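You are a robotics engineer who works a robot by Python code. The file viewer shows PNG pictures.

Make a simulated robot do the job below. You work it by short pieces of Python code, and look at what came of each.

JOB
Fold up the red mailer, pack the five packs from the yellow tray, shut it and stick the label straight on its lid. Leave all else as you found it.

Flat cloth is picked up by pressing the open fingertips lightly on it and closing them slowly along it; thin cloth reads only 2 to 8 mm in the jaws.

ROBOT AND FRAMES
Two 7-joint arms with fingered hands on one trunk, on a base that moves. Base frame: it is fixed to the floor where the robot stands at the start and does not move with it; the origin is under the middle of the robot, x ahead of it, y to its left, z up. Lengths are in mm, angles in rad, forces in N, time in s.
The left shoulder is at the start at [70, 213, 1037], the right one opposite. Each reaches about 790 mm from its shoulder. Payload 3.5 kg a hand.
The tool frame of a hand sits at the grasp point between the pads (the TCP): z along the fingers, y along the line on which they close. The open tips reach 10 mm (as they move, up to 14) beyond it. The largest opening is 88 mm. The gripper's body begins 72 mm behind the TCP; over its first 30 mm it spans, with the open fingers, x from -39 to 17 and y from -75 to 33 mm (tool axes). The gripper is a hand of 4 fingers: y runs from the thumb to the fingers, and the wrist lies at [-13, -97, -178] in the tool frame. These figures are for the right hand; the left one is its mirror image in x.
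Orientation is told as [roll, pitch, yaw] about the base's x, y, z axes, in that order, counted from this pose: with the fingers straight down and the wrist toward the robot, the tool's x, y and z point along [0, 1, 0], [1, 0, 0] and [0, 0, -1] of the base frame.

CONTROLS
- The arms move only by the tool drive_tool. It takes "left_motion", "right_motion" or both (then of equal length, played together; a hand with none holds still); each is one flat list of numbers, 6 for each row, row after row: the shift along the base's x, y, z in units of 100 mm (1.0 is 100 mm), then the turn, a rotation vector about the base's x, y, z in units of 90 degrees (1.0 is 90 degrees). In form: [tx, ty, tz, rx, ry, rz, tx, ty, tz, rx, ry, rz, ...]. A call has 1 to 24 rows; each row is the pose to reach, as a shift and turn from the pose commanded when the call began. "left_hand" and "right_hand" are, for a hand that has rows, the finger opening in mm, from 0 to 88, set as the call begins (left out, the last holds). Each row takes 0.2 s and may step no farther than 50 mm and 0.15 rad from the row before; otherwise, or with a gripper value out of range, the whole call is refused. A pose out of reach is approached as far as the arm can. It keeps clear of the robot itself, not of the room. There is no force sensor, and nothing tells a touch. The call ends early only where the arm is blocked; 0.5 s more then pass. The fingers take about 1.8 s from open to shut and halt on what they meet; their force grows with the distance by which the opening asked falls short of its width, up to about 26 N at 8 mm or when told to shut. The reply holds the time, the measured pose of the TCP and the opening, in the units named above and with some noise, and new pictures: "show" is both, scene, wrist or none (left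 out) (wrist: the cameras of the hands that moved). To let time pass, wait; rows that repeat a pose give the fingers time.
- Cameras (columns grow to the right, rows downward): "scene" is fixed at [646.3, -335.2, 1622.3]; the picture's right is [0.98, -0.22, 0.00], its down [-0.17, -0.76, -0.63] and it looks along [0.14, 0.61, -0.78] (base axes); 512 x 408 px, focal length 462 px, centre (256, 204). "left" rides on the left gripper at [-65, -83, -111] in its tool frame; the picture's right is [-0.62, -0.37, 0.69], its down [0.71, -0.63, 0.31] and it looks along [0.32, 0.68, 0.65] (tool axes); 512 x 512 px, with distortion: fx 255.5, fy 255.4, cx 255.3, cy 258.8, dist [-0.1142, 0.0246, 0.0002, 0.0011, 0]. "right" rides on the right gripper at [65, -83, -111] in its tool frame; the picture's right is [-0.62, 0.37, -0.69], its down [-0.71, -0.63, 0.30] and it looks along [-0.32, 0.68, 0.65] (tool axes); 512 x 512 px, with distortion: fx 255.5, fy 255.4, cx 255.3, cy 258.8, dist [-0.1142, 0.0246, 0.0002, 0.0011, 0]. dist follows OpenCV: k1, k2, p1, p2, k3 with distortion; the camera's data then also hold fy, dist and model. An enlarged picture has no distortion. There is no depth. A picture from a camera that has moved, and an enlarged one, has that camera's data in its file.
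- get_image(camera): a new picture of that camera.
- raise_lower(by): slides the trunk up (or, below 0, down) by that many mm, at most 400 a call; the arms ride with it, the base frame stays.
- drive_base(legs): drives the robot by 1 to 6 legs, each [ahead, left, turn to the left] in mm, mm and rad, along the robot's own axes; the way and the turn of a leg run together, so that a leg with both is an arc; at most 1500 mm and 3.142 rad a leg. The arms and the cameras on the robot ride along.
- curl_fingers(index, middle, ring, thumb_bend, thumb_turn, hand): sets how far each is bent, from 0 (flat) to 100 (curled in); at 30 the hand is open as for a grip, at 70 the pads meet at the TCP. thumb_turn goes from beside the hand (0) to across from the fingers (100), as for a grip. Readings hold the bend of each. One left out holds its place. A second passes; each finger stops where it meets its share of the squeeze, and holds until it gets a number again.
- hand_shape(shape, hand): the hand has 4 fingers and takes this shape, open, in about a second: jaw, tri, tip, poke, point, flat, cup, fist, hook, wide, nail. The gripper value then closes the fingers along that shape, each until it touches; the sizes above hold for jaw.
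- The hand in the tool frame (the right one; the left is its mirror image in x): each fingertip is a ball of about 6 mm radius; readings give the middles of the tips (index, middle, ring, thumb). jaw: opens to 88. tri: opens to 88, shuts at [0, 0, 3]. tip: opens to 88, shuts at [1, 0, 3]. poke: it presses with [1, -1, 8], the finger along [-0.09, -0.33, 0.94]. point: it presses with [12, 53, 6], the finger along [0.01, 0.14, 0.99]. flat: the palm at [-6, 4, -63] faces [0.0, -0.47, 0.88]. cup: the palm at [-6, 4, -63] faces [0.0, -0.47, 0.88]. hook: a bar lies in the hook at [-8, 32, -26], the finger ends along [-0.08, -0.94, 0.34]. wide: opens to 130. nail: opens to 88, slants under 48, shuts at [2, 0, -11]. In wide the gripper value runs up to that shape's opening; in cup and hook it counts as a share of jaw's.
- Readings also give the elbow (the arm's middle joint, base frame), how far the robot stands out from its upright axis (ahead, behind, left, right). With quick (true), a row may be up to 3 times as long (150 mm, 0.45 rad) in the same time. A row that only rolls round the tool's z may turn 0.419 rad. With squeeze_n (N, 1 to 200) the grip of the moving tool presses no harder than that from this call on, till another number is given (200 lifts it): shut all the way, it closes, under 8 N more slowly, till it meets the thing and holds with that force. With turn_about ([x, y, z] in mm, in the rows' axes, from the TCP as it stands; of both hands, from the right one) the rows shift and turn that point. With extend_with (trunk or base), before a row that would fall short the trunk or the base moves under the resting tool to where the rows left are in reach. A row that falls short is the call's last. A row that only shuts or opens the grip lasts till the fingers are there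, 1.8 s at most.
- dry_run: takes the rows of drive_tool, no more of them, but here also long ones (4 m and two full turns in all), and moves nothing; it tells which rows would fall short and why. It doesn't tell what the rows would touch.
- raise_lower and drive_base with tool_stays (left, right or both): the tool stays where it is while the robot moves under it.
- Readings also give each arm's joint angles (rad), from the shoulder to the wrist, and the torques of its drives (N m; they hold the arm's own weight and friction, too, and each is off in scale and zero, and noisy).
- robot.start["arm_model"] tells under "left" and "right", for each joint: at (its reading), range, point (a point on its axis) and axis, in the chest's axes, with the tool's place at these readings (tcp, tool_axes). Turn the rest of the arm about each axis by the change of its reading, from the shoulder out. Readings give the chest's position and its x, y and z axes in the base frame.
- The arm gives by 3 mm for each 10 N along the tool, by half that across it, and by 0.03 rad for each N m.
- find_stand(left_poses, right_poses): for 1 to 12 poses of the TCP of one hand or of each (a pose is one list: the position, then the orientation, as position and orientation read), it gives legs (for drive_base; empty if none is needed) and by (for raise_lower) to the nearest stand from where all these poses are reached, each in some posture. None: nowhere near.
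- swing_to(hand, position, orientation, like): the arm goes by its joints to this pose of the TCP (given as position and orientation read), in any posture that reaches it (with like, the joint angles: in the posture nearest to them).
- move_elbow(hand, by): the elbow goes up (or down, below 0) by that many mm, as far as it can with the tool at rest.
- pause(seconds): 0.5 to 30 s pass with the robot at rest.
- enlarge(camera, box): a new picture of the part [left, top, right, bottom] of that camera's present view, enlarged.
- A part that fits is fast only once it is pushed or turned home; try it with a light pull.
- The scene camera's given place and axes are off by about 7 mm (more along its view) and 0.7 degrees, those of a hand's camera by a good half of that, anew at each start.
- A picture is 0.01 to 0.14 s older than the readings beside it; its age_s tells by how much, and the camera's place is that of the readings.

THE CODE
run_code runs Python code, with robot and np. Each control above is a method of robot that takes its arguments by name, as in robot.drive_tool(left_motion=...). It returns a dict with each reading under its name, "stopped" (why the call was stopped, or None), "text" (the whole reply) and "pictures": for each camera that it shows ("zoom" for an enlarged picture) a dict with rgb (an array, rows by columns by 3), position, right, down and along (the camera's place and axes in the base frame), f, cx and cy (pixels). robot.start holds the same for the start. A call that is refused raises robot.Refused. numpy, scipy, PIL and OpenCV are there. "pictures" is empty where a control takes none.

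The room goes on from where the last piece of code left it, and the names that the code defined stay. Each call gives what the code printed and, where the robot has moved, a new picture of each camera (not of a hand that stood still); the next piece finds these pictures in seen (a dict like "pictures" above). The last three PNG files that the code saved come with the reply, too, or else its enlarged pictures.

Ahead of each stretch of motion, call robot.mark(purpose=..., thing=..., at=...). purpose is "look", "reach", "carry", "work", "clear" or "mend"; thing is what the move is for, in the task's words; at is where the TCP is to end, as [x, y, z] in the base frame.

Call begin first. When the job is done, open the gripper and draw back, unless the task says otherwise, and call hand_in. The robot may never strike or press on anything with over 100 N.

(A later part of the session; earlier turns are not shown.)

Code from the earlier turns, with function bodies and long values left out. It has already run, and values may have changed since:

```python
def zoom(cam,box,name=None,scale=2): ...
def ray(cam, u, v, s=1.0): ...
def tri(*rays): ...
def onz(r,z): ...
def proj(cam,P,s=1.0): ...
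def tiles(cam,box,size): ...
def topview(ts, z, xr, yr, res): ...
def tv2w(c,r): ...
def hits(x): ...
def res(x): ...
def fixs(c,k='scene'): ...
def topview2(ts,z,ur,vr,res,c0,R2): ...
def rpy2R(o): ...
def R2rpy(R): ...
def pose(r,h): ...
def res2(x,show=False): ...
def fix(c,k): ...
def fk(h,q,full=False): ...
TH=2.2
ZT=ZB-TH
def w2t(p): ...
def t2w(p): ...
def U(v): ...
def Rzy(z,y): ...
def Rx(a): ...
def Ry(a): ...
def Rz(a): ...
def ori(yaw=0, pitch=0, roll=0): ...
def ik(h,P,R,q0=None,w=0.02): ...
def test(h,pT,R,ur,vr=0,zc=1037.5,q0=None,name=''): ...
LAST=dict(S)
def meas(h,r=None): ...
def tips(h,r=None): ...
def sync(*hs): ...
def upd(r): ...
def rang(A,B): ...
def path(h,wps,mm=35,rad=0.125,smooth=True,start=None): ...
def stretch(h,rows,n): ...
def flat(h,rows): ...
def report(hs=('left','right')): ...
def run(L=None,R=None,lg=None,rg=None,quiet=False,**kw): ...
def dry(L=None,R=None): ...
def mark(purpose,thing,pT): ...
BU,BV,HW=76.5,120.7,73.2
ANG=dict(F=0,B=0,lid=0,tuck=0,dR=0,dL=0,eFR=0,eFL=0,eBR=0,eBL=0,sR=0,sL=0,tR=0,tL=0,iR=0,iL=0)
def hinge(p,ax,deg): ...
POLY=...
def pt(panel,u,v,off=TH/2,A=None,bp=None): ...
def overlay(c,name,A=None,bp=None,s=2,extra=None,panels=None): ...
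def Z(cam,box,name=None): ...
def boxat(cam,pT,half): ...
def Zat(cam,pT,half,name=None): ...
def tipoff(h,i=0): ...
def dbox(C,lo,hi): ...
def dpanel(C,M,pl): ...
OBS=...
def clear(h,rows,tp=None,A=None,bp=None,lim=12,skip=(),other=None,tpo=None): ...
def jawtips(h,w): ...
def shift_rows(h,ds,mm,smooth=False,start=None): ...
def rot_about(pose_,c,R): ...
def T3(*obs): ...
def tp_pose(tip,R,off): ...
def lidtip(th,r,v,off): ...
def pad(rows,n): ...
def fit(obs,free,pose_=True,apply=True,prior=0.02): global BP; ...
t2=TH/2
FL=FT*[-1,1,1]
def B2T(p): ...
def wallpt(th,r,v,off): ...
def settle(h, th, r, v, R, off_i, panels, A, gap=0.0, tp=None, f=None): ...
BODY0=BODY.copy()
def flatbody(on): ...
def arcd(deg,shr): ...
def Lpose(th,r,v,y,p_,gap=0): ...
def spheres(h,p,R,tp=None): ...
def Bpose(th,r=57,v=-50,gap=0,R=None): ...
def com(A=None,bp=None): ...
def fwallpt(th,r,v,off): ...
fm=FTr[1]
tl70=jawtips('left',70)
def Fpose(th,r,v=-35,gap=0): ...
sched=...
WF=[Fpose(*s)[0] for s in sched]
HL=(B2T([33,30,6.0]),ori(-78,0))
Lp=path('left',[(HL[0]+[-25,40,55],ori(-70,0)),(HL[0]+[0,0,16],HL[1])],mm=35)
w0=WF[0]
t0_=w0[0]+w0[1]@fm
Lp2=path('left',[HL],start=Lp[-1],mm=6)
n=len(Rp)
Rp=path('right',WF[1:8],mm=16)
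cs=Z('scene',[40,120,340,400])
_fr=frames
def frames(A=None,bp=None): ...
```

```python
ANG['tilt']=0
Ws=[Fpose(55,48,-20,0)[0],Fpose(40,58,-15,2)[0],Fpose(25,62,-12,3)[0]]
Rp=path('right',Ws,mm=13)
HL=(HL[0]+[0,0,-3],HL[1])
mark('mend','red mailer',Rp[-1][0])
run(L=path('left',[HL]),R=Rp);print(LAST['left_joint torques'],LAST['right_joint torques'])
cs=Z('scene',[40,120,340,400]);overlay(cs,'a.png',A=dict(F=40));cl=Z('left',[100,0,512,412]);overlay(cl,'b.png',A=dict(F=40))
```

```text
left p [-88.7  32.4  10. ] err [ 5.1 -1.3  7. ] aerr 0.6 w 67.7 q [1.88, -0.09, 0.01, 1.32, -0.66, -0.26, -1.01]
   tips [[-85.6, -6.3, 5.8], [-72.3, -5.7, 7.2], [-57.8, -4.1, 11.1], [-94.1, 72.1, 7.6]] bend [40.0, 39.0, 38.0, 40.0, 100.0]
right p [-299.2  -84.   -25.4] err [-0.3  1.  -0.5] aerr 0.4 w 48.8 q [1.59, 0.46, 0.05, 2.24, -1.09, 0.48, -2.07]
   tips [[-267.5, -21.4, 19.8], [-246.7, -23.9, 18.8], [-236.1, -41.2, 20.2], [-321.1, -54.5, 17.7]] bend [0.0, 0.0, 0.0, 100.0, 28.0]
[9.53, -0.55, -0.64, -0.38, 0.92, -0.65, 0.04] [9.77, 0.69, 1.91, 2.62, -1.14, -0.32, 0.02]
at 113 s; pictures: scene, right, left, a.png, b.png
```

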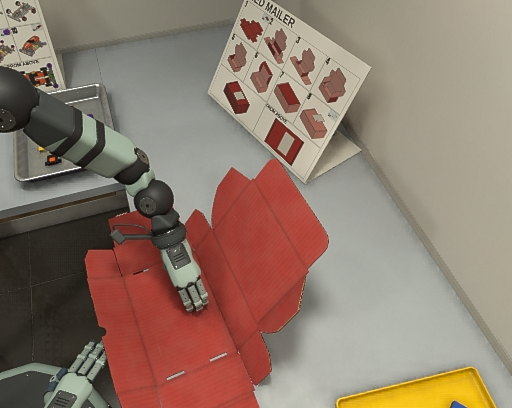

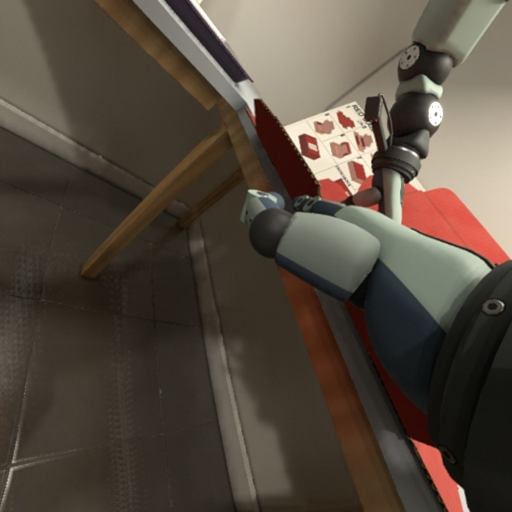

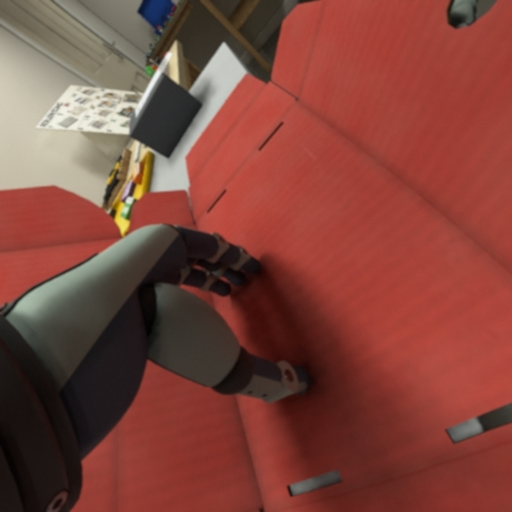

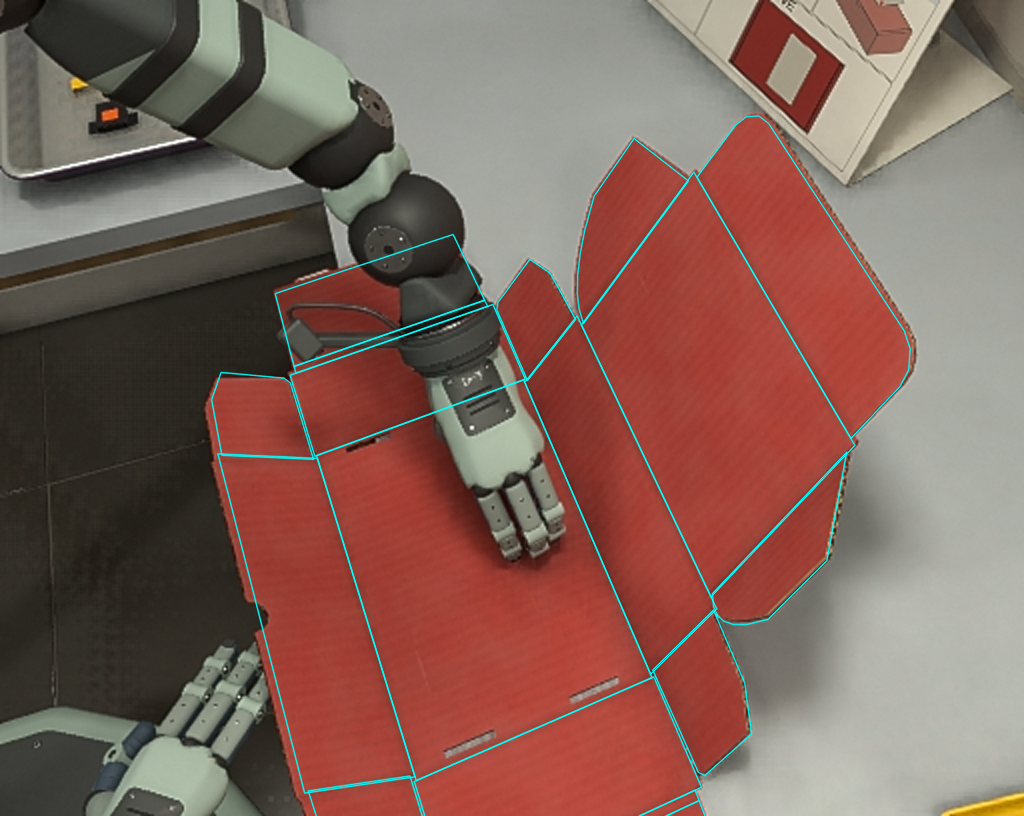

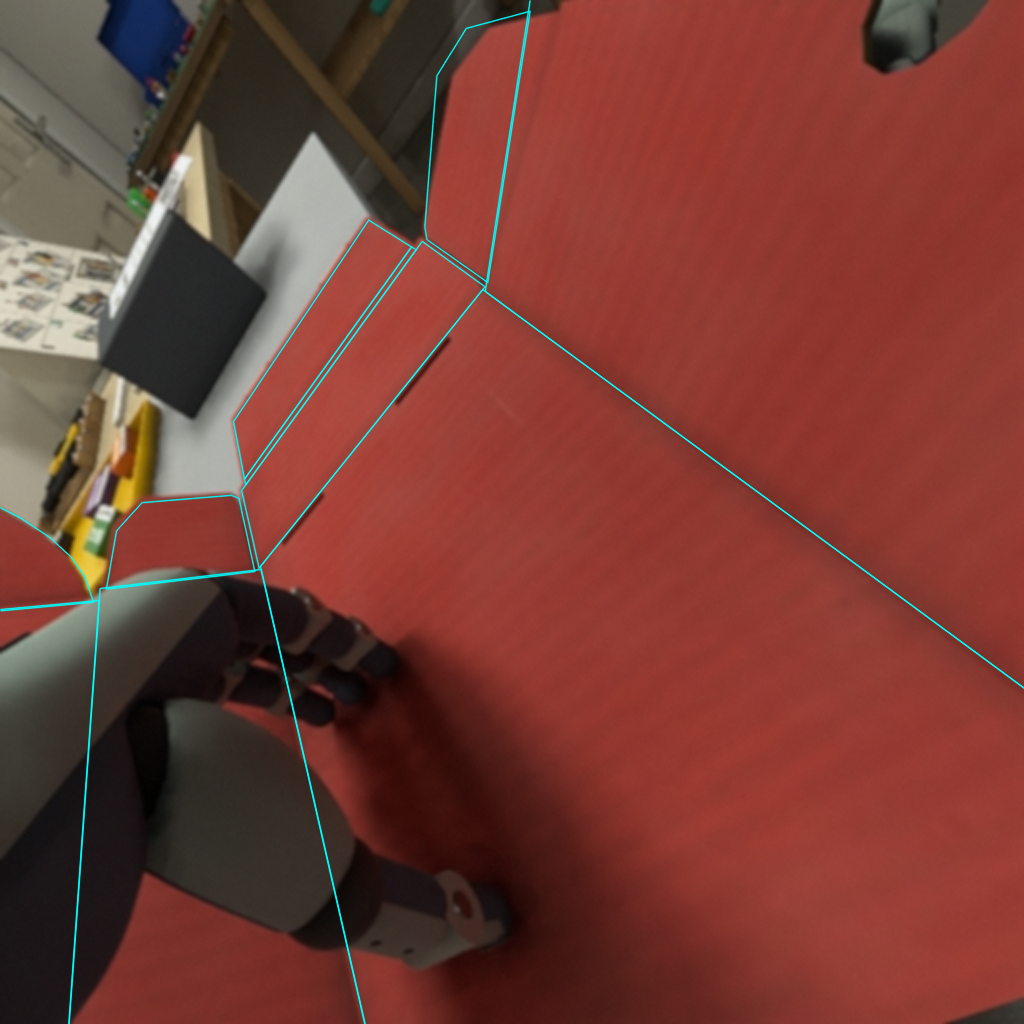

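```python
fit([(cs,('base',-40.5,114.2),(368,443),t2),(cs,('base',-40.5,-114.2),(469,744),t2),(cs,('base',40.5,-114.2),(594,690),t2),(cs,('iL',-70.8,271.6),(275,293),t2),(cs,('eFL',-131.7,190),(215,375)),(cs,('F',-149.5,-118.3),(301,791)),(cl,('eFR',-131.7,-190),(451,78))],['F'])
sched=[(33,62,25,5),(45,62,50,0),(60,61,52,0),(75,59,52,-1),(90,57,52,-2),(105,54,52,-3),(122,51,52,-3)]
WF=[Fpose(*s)[0] for s in sched]
for s,w in zip(sched,WF): clear('right',[w],A=dict(F=s[0]),lim=10,other=HL,tpo=LAST['left_fingertips'],skip=('F',))
Rp=path('right',WF,mm=14);dry(R=Rp)
mark('work','red mailer',Rp[-1][0])
run(R=Rp);print(LAST['right_joint torques'],LAST['right_fingertips']);report(['left'])
cs=Z('scene',[40,120,340,400]);overlay(cs,'a.png',A=dict(F=118));cl=Z('left',[100,0,512,412]);overlay(cl,'b.png',A=dict(F=118))
```

```text
base -40.5 114.2 0.6;   base -40.5 -114.2 0.6;   base 40.5 -114.2 0.7;   iL -70.8 271.6 1.6;   eFL -131.7 190 1.7;   F -149.5 -118.3 2.7;   eFR -131.7 -190 1.4;
pose [-111.6    1.     5.5] {'F': 35.6}
right 1 rows; near: {}
right 1 rows; near: {}
right 1 rows; near: {}
right 1 rows; near: {}
right 1 rows; near: {}
right 1 rows; near: {}
right 1 rows; near: {}
11 rows: every row is in reach
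right fingertips at the last pose, as now bent (base frame): [[500.0, 123.0, 834.0], [521.0, 120.0, 830.0], [531.0, 103.0, 834.0], [447.0, 92.0, 847.0]]
right p [-240.1  -10.6   28.4] err [-2.7  1.   0.4] aerr 0.6 w 48.8 q [2.11, -0.03, 0.35, 2.22, -0.2, 0.64, -0.79]
   tips [[-194.8, 54.8, 54.0], [-175.0, 50.1, 49.9], [-169.6, 31.4, 52.6], [-251.2, 29.7, 66.7]] bend [0.0, 0.0, 2.0, 100.0, 28.0]
[11.64, 2.48, 1.86, -2.71, -0.79, 1.01, 0.07] [[9.6, 80.5, -20.0], [-8.2, 89.9, -15.1], [-24.7, 79.7, -18.5], [35.0, 25.3, -36.7]]
left p [-88.8  32.4   9.9] err [ 5.  -1.3  6.9] aerr 0.7 w 67.9 q [1.88, -0.09, 0.01, 1.32, -0.66, -0.25, -1.01]
   tips [[-84.8, -9.1, 8.1], [-71.0, -4.3, 8.1], [-57.8, -4.0, 11.1], [-94.3, 72.1, 7.4]] bend [38.0, 39.0, 38.0, 40.0, 100.0]
at 116 s; pictures: scene, right, a.png, b.png
```

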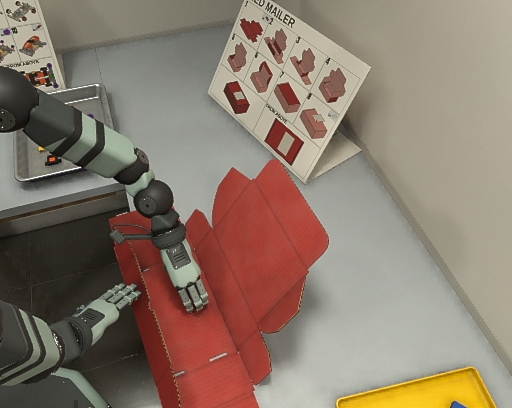

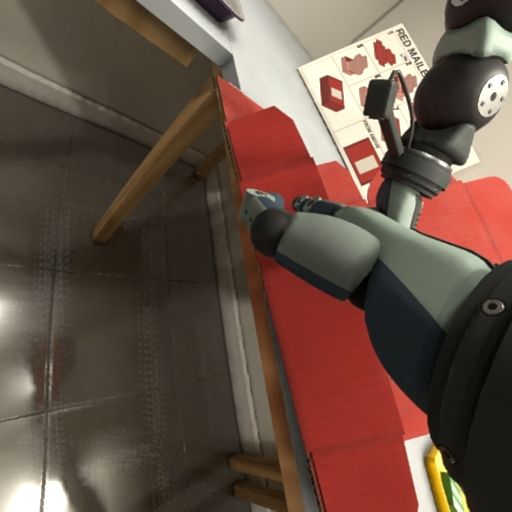

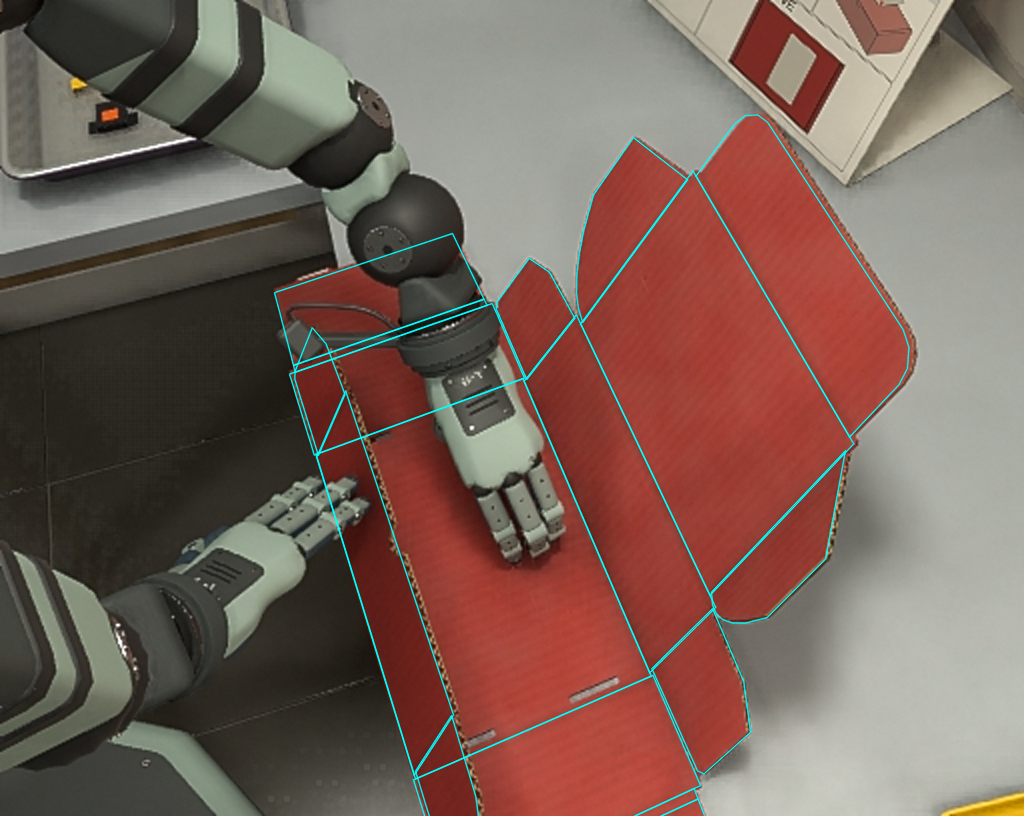

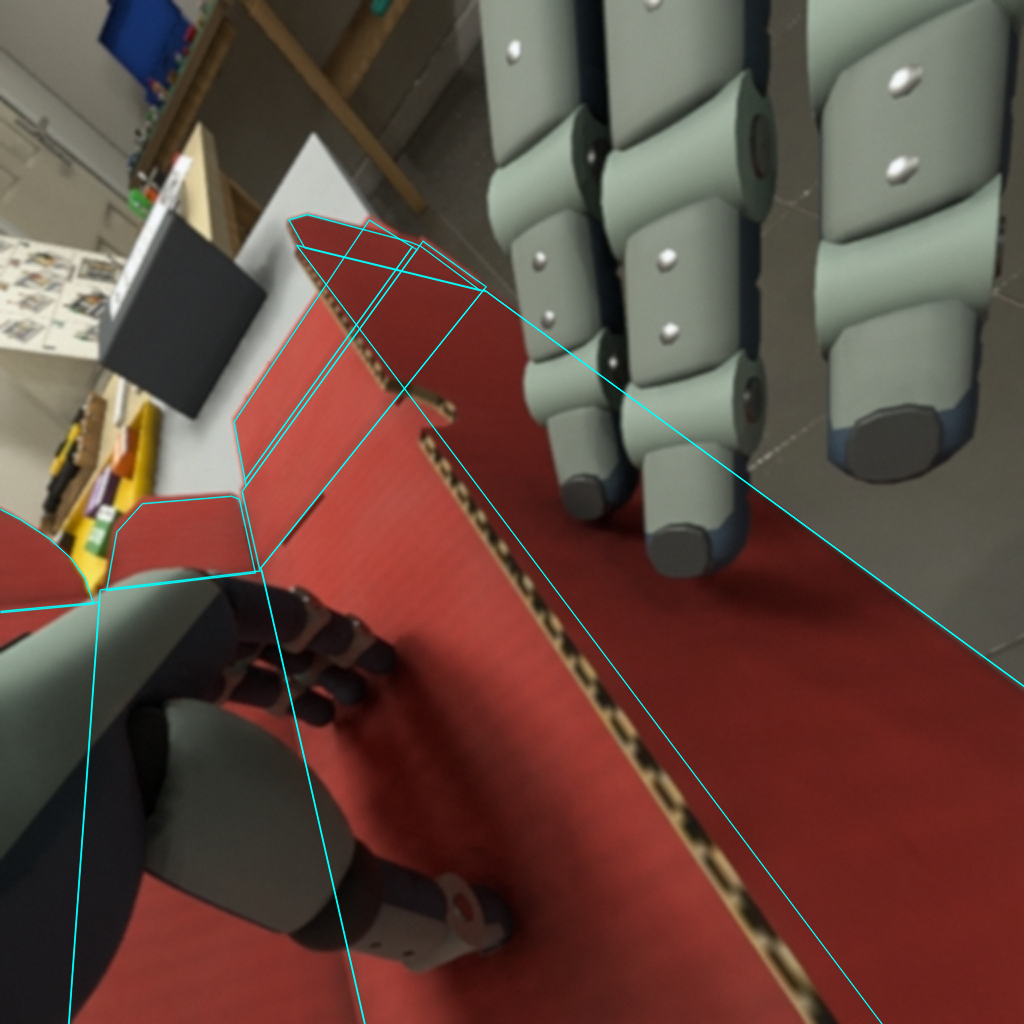

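```python
sched=[(135,50,52,-3),(150,51,52,-3)]
WF=[Fpose(*s)[0] for s in sched]
for s,w in zip(sched,WF): clear('right',[w],A=dict(F=s[0]),lim=15,other=HL,tpo=LAST['left_fingertips'],skip=('F',))
mark('work','red mailer',WF[-1][0])
run(R=path('right',WF,mm=10));print(LAST['right_joint torques'],LAST['right_fingertips'])
cl=Z('left',[100,0,512,412]);overlay(cl,'a.png',A=dict(F=148))
```

```text
right 1 rows; near: {}
right 1 rows; near: {}
right p [-218.8   -9.    18.9] err [-2.   1.3  3. ] aerr 1.2 w 48.8 q [2.1, -0.06, 0.35, 2.11, -0.14, 0.52, -0.72]
   tips [[-172.8, 57.4, 39.9], [-152.8, 53.1, 37.1], [-148.5, 37.4, 39.5], [-228.6, 32.9, 55.8]] bend [0.0, 0.0, 0.0, 100.0, 28.0]
[11.41, 2.84, 0.97, -4.51, -0.09, 1.13, 0.18] [[9.6, 80.5, -20.0], [-8.2, 90.4, -17.0], [-21.8, 81.6, -19.5], [35.0, 25.3, -36.7]]
at 117 s; pictures: scene, right, a.png
```

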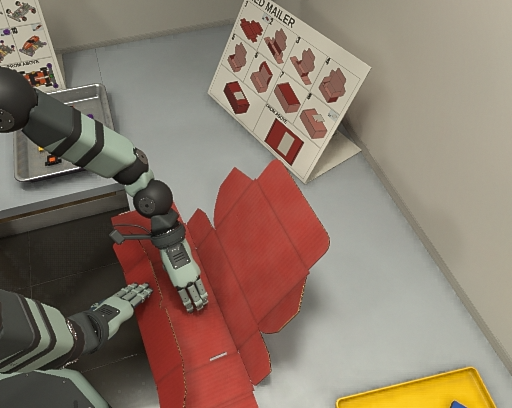

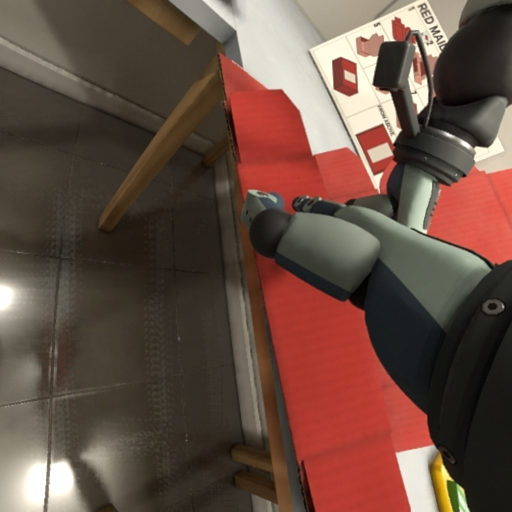

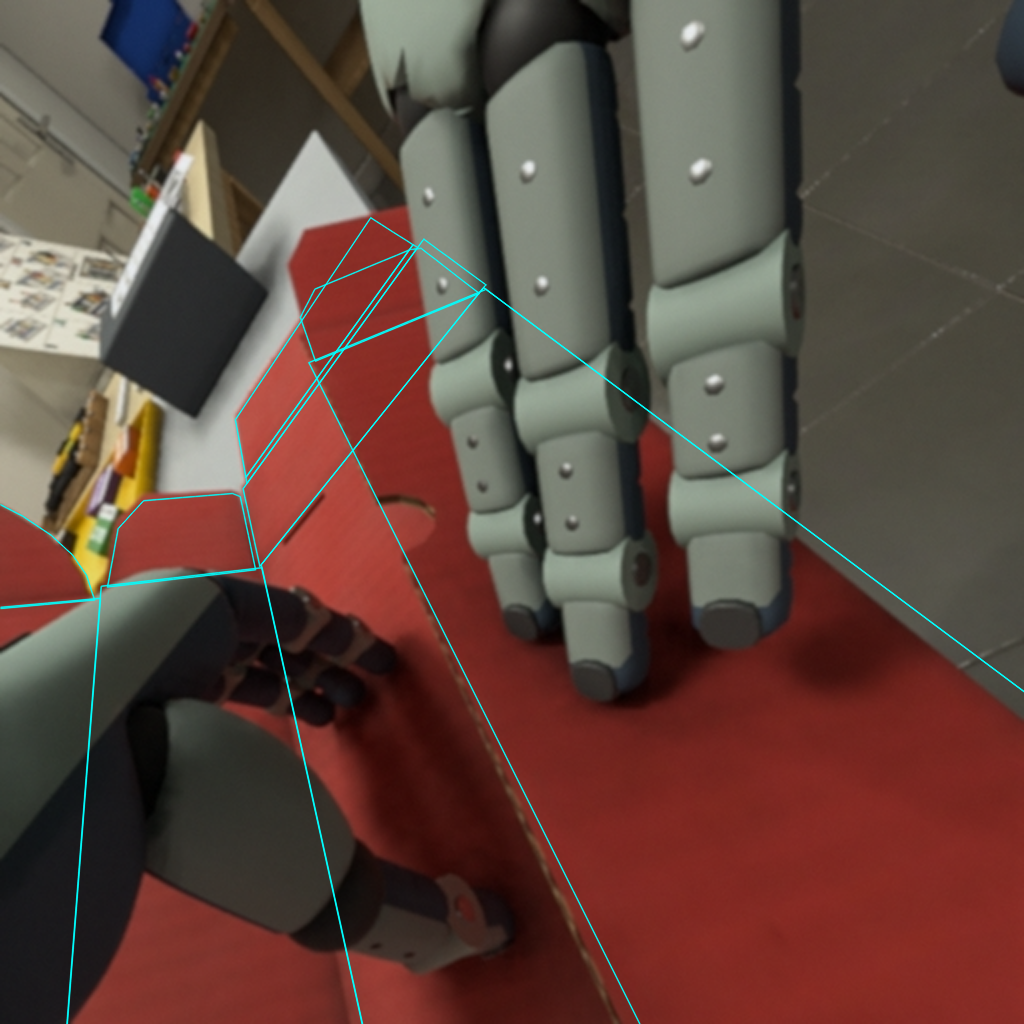

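```python
sched=[(160,54,52,-3),(172,56,52,-4)]
WF=[Fpose(*s)[0] for s in sched]
mark('work','red mailer',WF[-1][0])
run(R=path('right',WF,mm=7));print(LAST['right_joint torques'],LAST['right_fingertips'])
cl=Z('left',[100,0,512,412]);overlay(cl,'a.png',A=dict(F=166));cs=Z('scene',[40,170,300,400]);overlay(cs,'b.png',A=dict(F=166))
```

```text
right p [-207.6   -6.8    7.5] err [-3.6  2.7  7.7] aerr 3.8 w 49.0 q [2.05, -0.08, 0.34, 2.03, -0.14, 0.48, -0.73]
   tips [[-161.9, 59.8, 28.3], [-142.1, 58.9, 31.5], [-134.7, 45.7, 35.2], [-217.7, 35.2, 44.2]] bend [0.0, 0.0, 0.0, 100.0, 28.0]
[8.56, 2.05, -1.07, -4.68, 1.45, 0.24, 0.33] [[9.6, 80.5, -20.0], [-5.9, 92.9, -22.9], [-20.2, 87.9, -26.6], [35.0, 25.3, -36.7]]
at 118 s; pictures: scene, right, a.png, b.png
```

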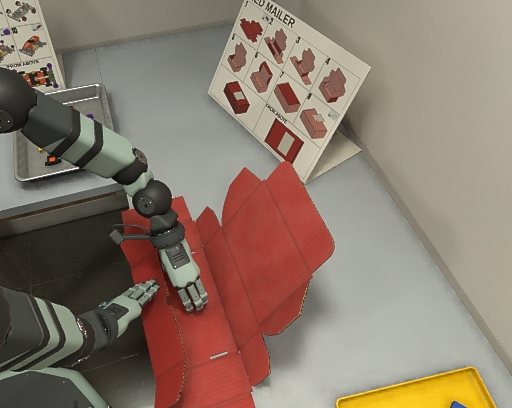

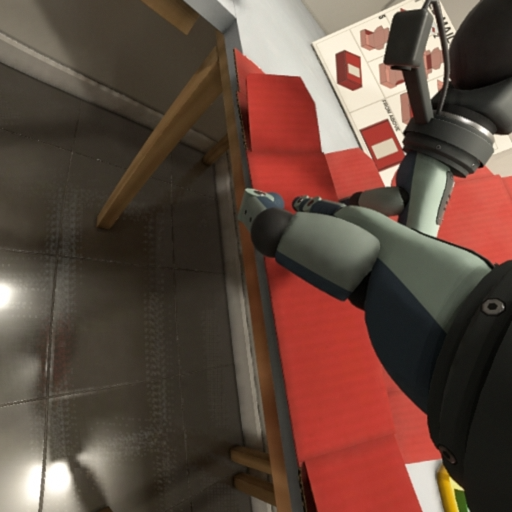

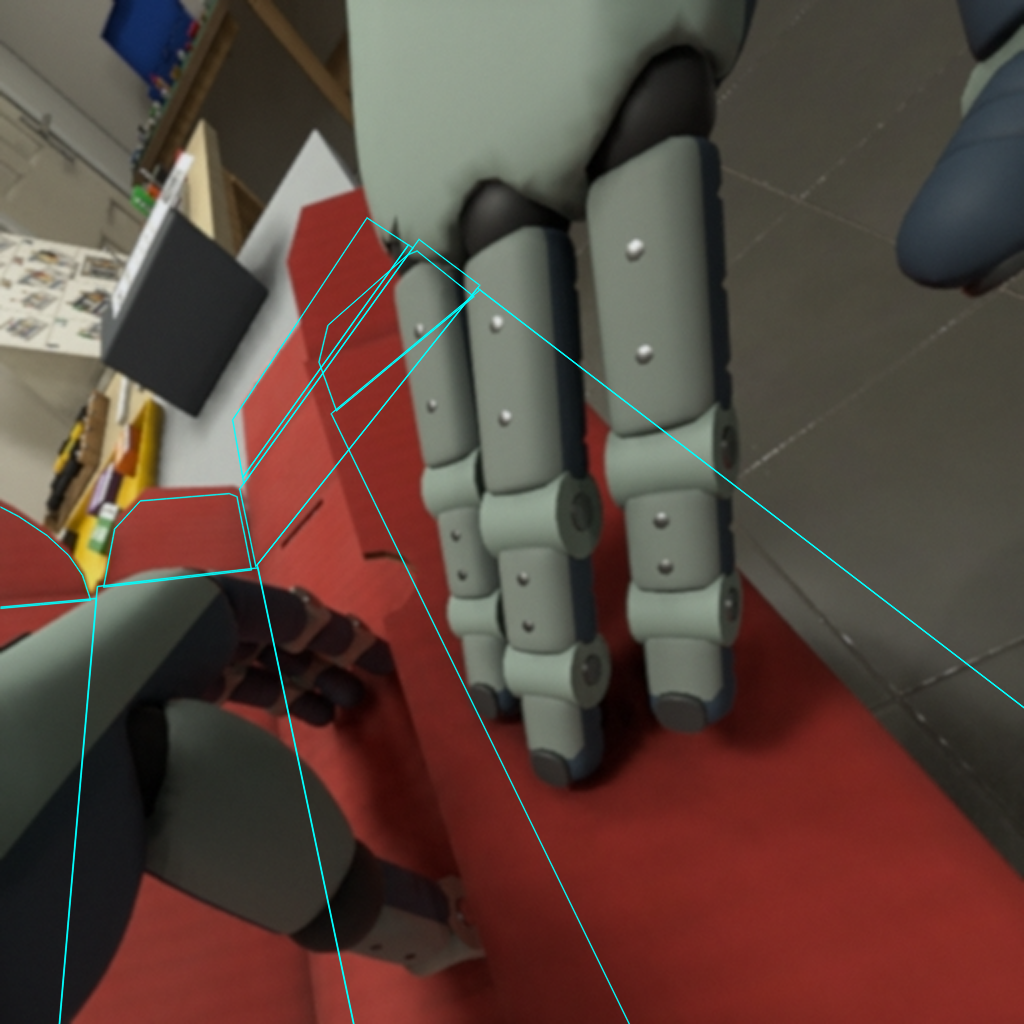

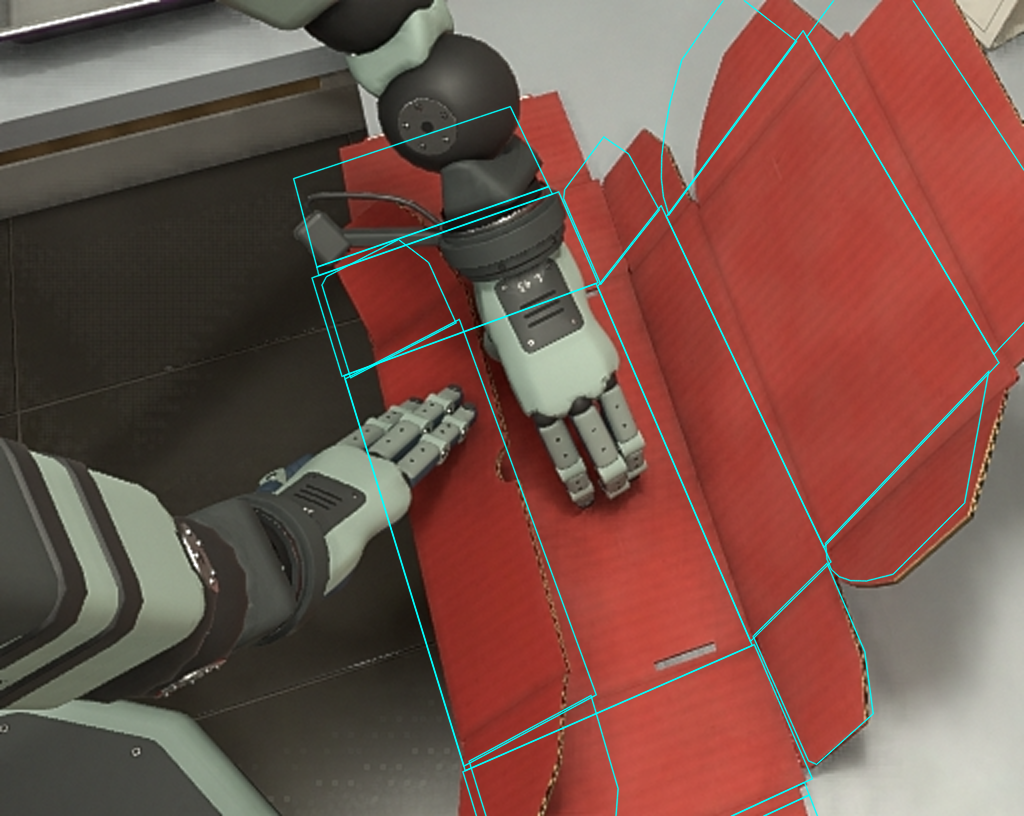

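```python
ANG.update(F=148)
fit([(cs,('base',40.5,-114.2),(685,656),t2),(cs,('iL',70.8,271.6),(556,92),t2),(cs,('iL',-70.8,271.6),(340,147),t2),(cs,('eBL',131.7,190),(643,129)),(cs,('F',-149.5,-118.3),(567,678)),(cl,('F',-149.5,-118.3),(306,362)),(cl,('eFR',-131.7,-190),(302,209))],['F','eFR'],apply=True)
ANG['eFR']=0
sched=[(140,51,52,-1),(120,53,50,0),(100,56,45,0),(80,59,40,0),(60,60,35,2),(45,62,30,4)]
WF=[Fpose(*s)[0] for s in sched]
mark('clear','red mailer',WF[-1][0])
run(R=path('right',WF,mm=16))
cl=Z('left',[100,0,512,412]);overlay(cl,'a.png',A=dict(F=70));cs=Z('scene',[40,170,300,400]);overlay(cs,'b.png',A=dict(F=70))
```

```text
base 40.5 -114.2 2.1;   iL 70.8 271.6 0.5;   iL -70.8 271.6 1.6;   eBL 131.7 190 0.7;   F -149.5 -118.3 1.6;   F -149.5 -118.3 1.2;   eFR -131.7 -190 0.7;
pose [-102.4    6.7    0.8] {'F': 146.0, 'eFR': -22.0}
right p [-292.6  -23.4  -13. ] err [ 1.4  0.6 -0.2] aerr 0.1 w 48.9 q [1.6, 0.28, 0.2, 2.26, -1.02, 0.74, -1.94]
   tips [[-258.6, 38.9, 31.0], [-238.1, 36.5, 30.0], [-229.1, 16.9, 27.8], [-313.3, 7.6, 29.7]] bend [0.0, 0.0, 1.0, 100.0, 28.0]
at 120 s; pictures: scene, right, a.png, b.png
```

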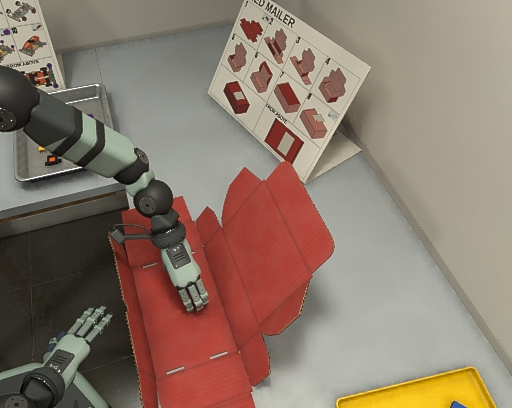

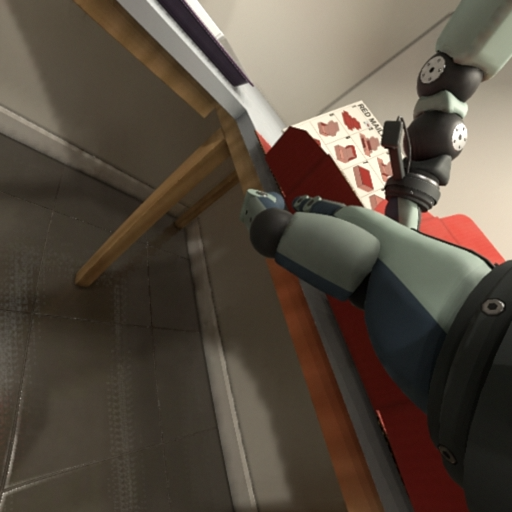

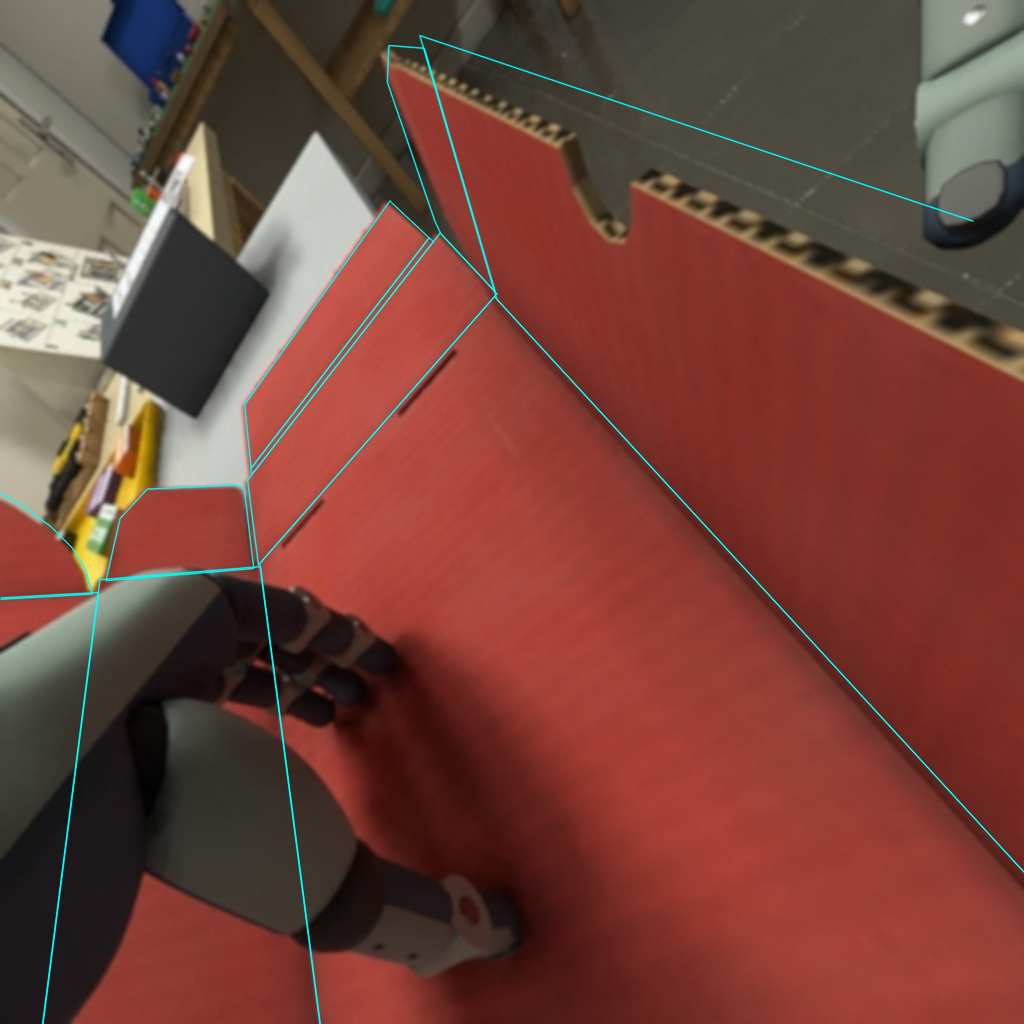

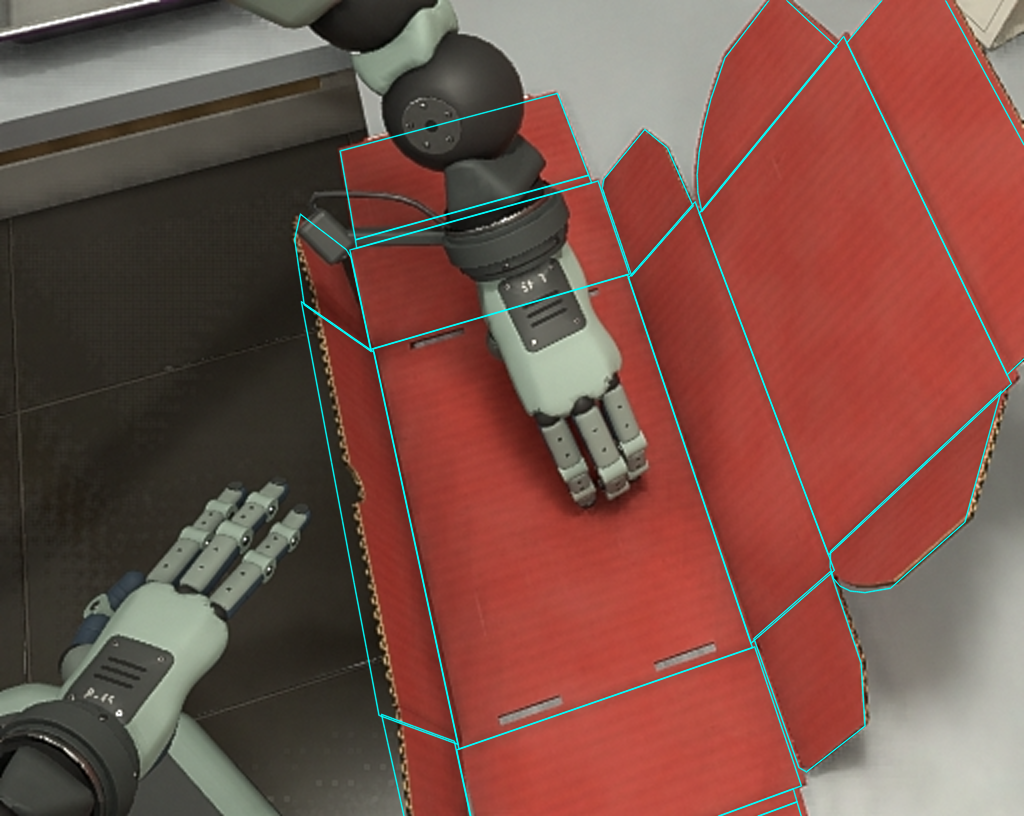

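```python
ANG.update(F=77,eFR=-10,eFL=-10)
cr=Z('right',[200,100,512,512],'a.png')
fit([(cs,('base',40.5,-114.2),(685,656),t2),(cs,('base',-40.5,-114.2),(530,710),t2),(cs,('base',-40.5,114.2),(437,338),t2),(cs,('iL',70.8,271.6),(556,92),t2),(cs,('eFL',-131.7,190),(297,215)),(cs,('F',-149.5,-118.3),(397,716)),(cs,('F',-149.5,0),(353,485)),(cl,('F',-149.5,-11),(567,140)),(cl,('F',-149.5,11),(643,180)),(cl,('eFR',-131.7,-190),(383,53))],['F','eFR','eFL'])
```

```text
base 40.5 -114.2 1.0;   base -40.5 -114.2 0.8;   base -40.5 114.2 0.8;   iL 70.8 271.6 0.3;   eFL -131.7 190 0.8;   F -149.5 -118.3 3.1;   F -149.5 0 1.1;   F -149.5 -11 1.4;   F -149.5 11 2.1;   eFR -131.7 -190 7.0;
pose [-101.6    6.2    1. ] {'F': 75.6, 'eFR': -7.5, 'eFL': -5.4}
at 120 s; pictures: a.png
```

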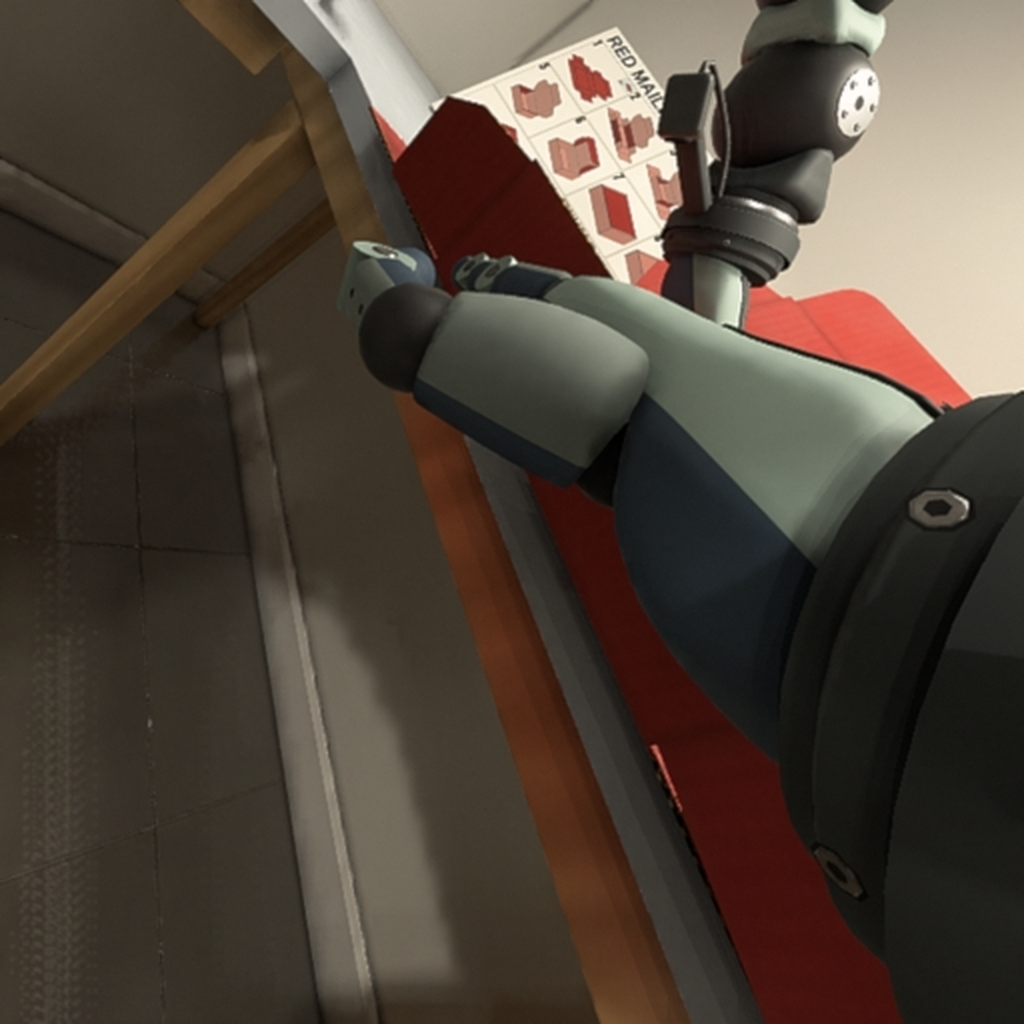

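```python
ANG.update(eFR=-5,eFL=-5)
def touch(h,panel,u,v,R,off_i,A,gap=0,panels=None,tp=None,side=-1,start=60):
    F=frames(A);panels=panels or [panel]
    for off in np.arange(start,-12,-0.5):
        ps=tp_pose((F[panel]@[u,v,TH/2+side*off,1])[:3],R,off_i);C,rr,N=spheres(h,*ps,tp)
        d=[(dpanel(C,F[k],POLY[k])-rr) for k in panels];m=min(x.min() for x in d)
        if m<=gap:
            j=int(np.argmin([x.min() for x in d]));return ps,(float(off),panels[j],N[d[j].argmin()])
    return ps,('none',)
def earplan(h,ear,sched,off_i,other,tpo,ur=-624,tp=None,verbose=True):
    su=-1 if ear[1]=='F' else 1;sv=1 if ear[2]=='L' else -1;W=[]
    for ph,wall,d,r_,y,p_,g in sched:
        A={ear:ph,ear[1]:wall};R=ori(-sv*y,p_)
        ps,info=touch(h,ear,su*(BU+r_),sv*(117.3+d),R,off_i,A,gap=g,tp=tp);W.append(ps)
        if verbose:
            P=ps[0]-[ur,0,1130-ZT];q,e,a,m=ik(h,P,ps[1]);print(ph,info,'ik %.0f %.2f'%(e,m),end=' ');clear(h,[ps],A=A,lim=8,other=other,tpo=tpo,skip=(ear,),tp=tp)
    return W
FTr=np.array([[9.6,80.5,-20],[-9,88.6,-14.8],[-26.5,81.6,-20.6],[35,25.3,-36.7]]);fm=FTr[1]
HLm=meas('left');tpl=LAST['left_fingertips']
sF=[(-5,76,55,28,35,0,8),(20,77,55,28,42,0,0),(45,78,55,28,55,0,0),(70,77,55,28,72,-3,-1),(95,75,55,28,92,-6,-1),(120,72,55,28,112,-8,-2),(141,69,55,28,126,-10,-2)]
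WFR=earplan('right','eFR',sF,fm,HLm,tpl)
sB=[(0,52,55,34,72,5,6),(20,54,55,32,85,5,0),(45,56,55,30,97,3,0),(70,55,55,28,97,0,-1),(95,52,55,28,85,-3,-1),(120,47,55,28,72,-6,-2),(141,42,55,28,62,-8,-2)]
ANG['eFR']=73
WBR=earplan('right','eBR',sB,fm,HLm,tpl)
ANG['eFR']=-5
```

```text
-5 (19.5, 'eFR', 'r1') ik 0 0.12 right 1 rows; near: {}
20 (8.0, 'eFR', 'm1') ik 0 0.27 right 1 rows; near: {}
45 (8.0, 'eFR', 'm1') ik 0 0.47 right 1 rows; near: {}
70 (7.5, 'eFR', 'm1') ik 0 0.72 right 1 rows; near: {}
95 (7.5, 'eFR', 'm1') ik 0 0.62 right 1 rows; near: {}
120 (6.0, 'eFR', 'm1') ik 0 0.52 right 1 rows; near: {}
141 (6.0, 'eFR', 'm1') ik 0 0.44 right 1 rows; near: {}
0 (46.0, 'eBR', 'i0.6') ik 0 0.35 right 1 rows; near: {'table': (-5.3, 'm1', 0), 'printer': (-1.6, 'fl1', 0), 'iR': (7.7, 't1', 0)}
20 (22.0, 'eBR', 'i1') ik 0 0.30 right 1 rows; near: {}
45 (11.5, 'eBR', 'i1') ik 0 0.32 right 1 rows; near: {}
70 (7.5, 'eBR', 'm1') ik 0 0.68 right 1 rows; near: {}
95 (7.0, 'eBR', 'm1') ik 0 0.68 right 1 rows; near: {}
120 (6.0, 'eBR', 'm1') ik 0 0.58 right 1 rows; near: {}
141 (5.5, 'eBR', 'm1') ik 0 0.53 right 1 rows; near: {}
at 120 s; pictures: none, as the robot has not moved
```

```python
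import inspect
print(POLY);print(OBS);print(BODY0);print(FTr,FL,fm,HL)
c=Z('scene',[0,0,512,408],'s0.png');print(c['rgb'].shape)
c=Zat('scene',[-60,0,30],130,'s1.png');overlay(c,'s1o.png')
report()
```

```text
{'base': [(-76.5, -120.7), (76.5, -120.7), (76.5, 120.7), (-76.5, 120.7)], 'F': [(-76.5, -118.3), (-76.5, 118.3), (-149.5, 118.3), (-149.5, -118.3)], 'B': [(76.5, -118.3), (149.7, -118.3), (149.7, 118.3), (76.5, 118.3)], 'lid': [(149.7, -109.8), (298.7, -109.8), (298.7, 109.8), (149.7, 109.8)], 'tuck': [(298.7, -105), (344, -105), (354, -102), (362, -94), (365, -84), (365, 84), (362, 94), (354, 102), (344, 105), (298.7, 105)], 'dL': [(152, 109), (154.4, 121), (159.3, 131), (167.2, 141), (178, 151), (192, 161), (214.5, 173), (270, 173), (291.5, 109)], 'eFL': [(-79.7, 117.3), (-79.7, 186), (-83.7, 190), (-131.7, 190), (-144, 164.5), (-147, 117.3)], 'eBL': [(79.7, 117.3), (79.7, 186), (83.7, 190), (131.7, 190), (144, 164.5), (147, 117.3)], 'sL': [(-77.7, 120.7), (77.7, 120.7), (77.7, 194), (-77.7, 194)], 'tL': [(-73.5, 194), (73.5, 194), (73.2, 200.4), (-73.2, 200.4)], 'iL': [(-73.2, 200.4), (73.2, 200.4), (70.8, 271.6), (-70.8, 271.6)], 'dR': [(152, -109), (154.4, -121), (159.3, -131), (167.2, -141), (178, -151), (192, -161), (214.5, -173), (270, -173), (291.5, -109)], 'eFR': [(-79.7, -117.3), (-79.7, -186), (-83.7, -190), (-131.7, -190), (-144, -164.5), (-147, -117.3)], 'eBR': [(79.7, -117.3), (79.7, -186), (83.7, -190), (131.7, -190), (144, -164.5), (147, -117.3)], 'sR': [(-77.7, -120.7), (77.7, -120.7), (77.7, -194), (-77.7, -194)], 'tR': [(-73.5, -194), (73.5, -194), (73.2, -200.4), (-73.2, -200.4)], 'iR': [(-73.2, -200.4), (73.2, -200.4), (70.8, -271.6), (-70.8, -271.6)]}
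{'table': ([-157, -520, -30], [430, 370, 0]), 'printer': ([-70, -465, 0], [40, -336, 76]), 'tray': ([95, -460, 0], [350, -250, 24]), 'card': ([230, 229, 0], [430, 620, 300]), 'bench': ([-900, 368, -30], [430, 900, 30])}
[[   9.   24.  -64.    9.]
 [  -9.   26.  -64.    9.]
 [ -27.   22.  -66.    9.]
 [  -9.    5.  -80.   22.]
 [ -10.  -20. -100.   26.]
 [   5.  -38.  -65.   18.]
 [ -13.  -50. -118.   36.]
 [ -13.  -72. -147.   38.]
 [ -13.  -97. -178.   44.]
 [  69.  -93. -121.   22.]
 [  35.  -72. -122.   10.]]
[[  9.6  80.5 -20. ]
 [ -9.   88.6 -14.8]
 [-26.5  81.6 -20.6]
 [ 35.   25.3 -36.7]] [[ -9.1  78.9 -17.8]
 [  9.   88.6 -14.8]
 [ 26.5  81.6 -20.6]
 [-41.   43.  -37. ]] [ -9.   88.6 -14.8] (array([-93.8,  33.6,   3. ]), array([[ 1. ,  0.2,  0. ],
       [ 0.2, -1. ,  0. ],
       [ 0. ,  0. , -1. ]]))
(408, 512, 3)
left p [-88.2  33.1   9.3] err [ 5.7 -0.5  6.3] aerr 0.8 w 68.4 q [1.88, -0.09, 0.01, 1.33, -0.66, -0.25, -1.01]
   tips [[-84.0, -8.4, 7.7], [-70.0, -4.5, 6.4], [-57.0, -3.2, 10.6], [-95.2, 74.4, 7.1]] bend [38.0, 39.0, 38.0, 39.0, 99.0]
right p [-292.6  -23.4  -13. ] err [ 1.4  0.6 -0.2] aerr 0.1 w 48.9 q [1.6, 0.28, 0.2, 2.26, -1.02, 0.74, -1.94]
   tips [[-258.6, 38.9, 31.0], [-238.1, 36.5, 30.0], [-229.1, 16.9, 27.8], [-313.3, 7.6, 29.7]] bend [0.0, 0.0, 1.0, 100.0, 28.0]
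at 120 s; pictures: s0.png, s1.png, s1o.png
```

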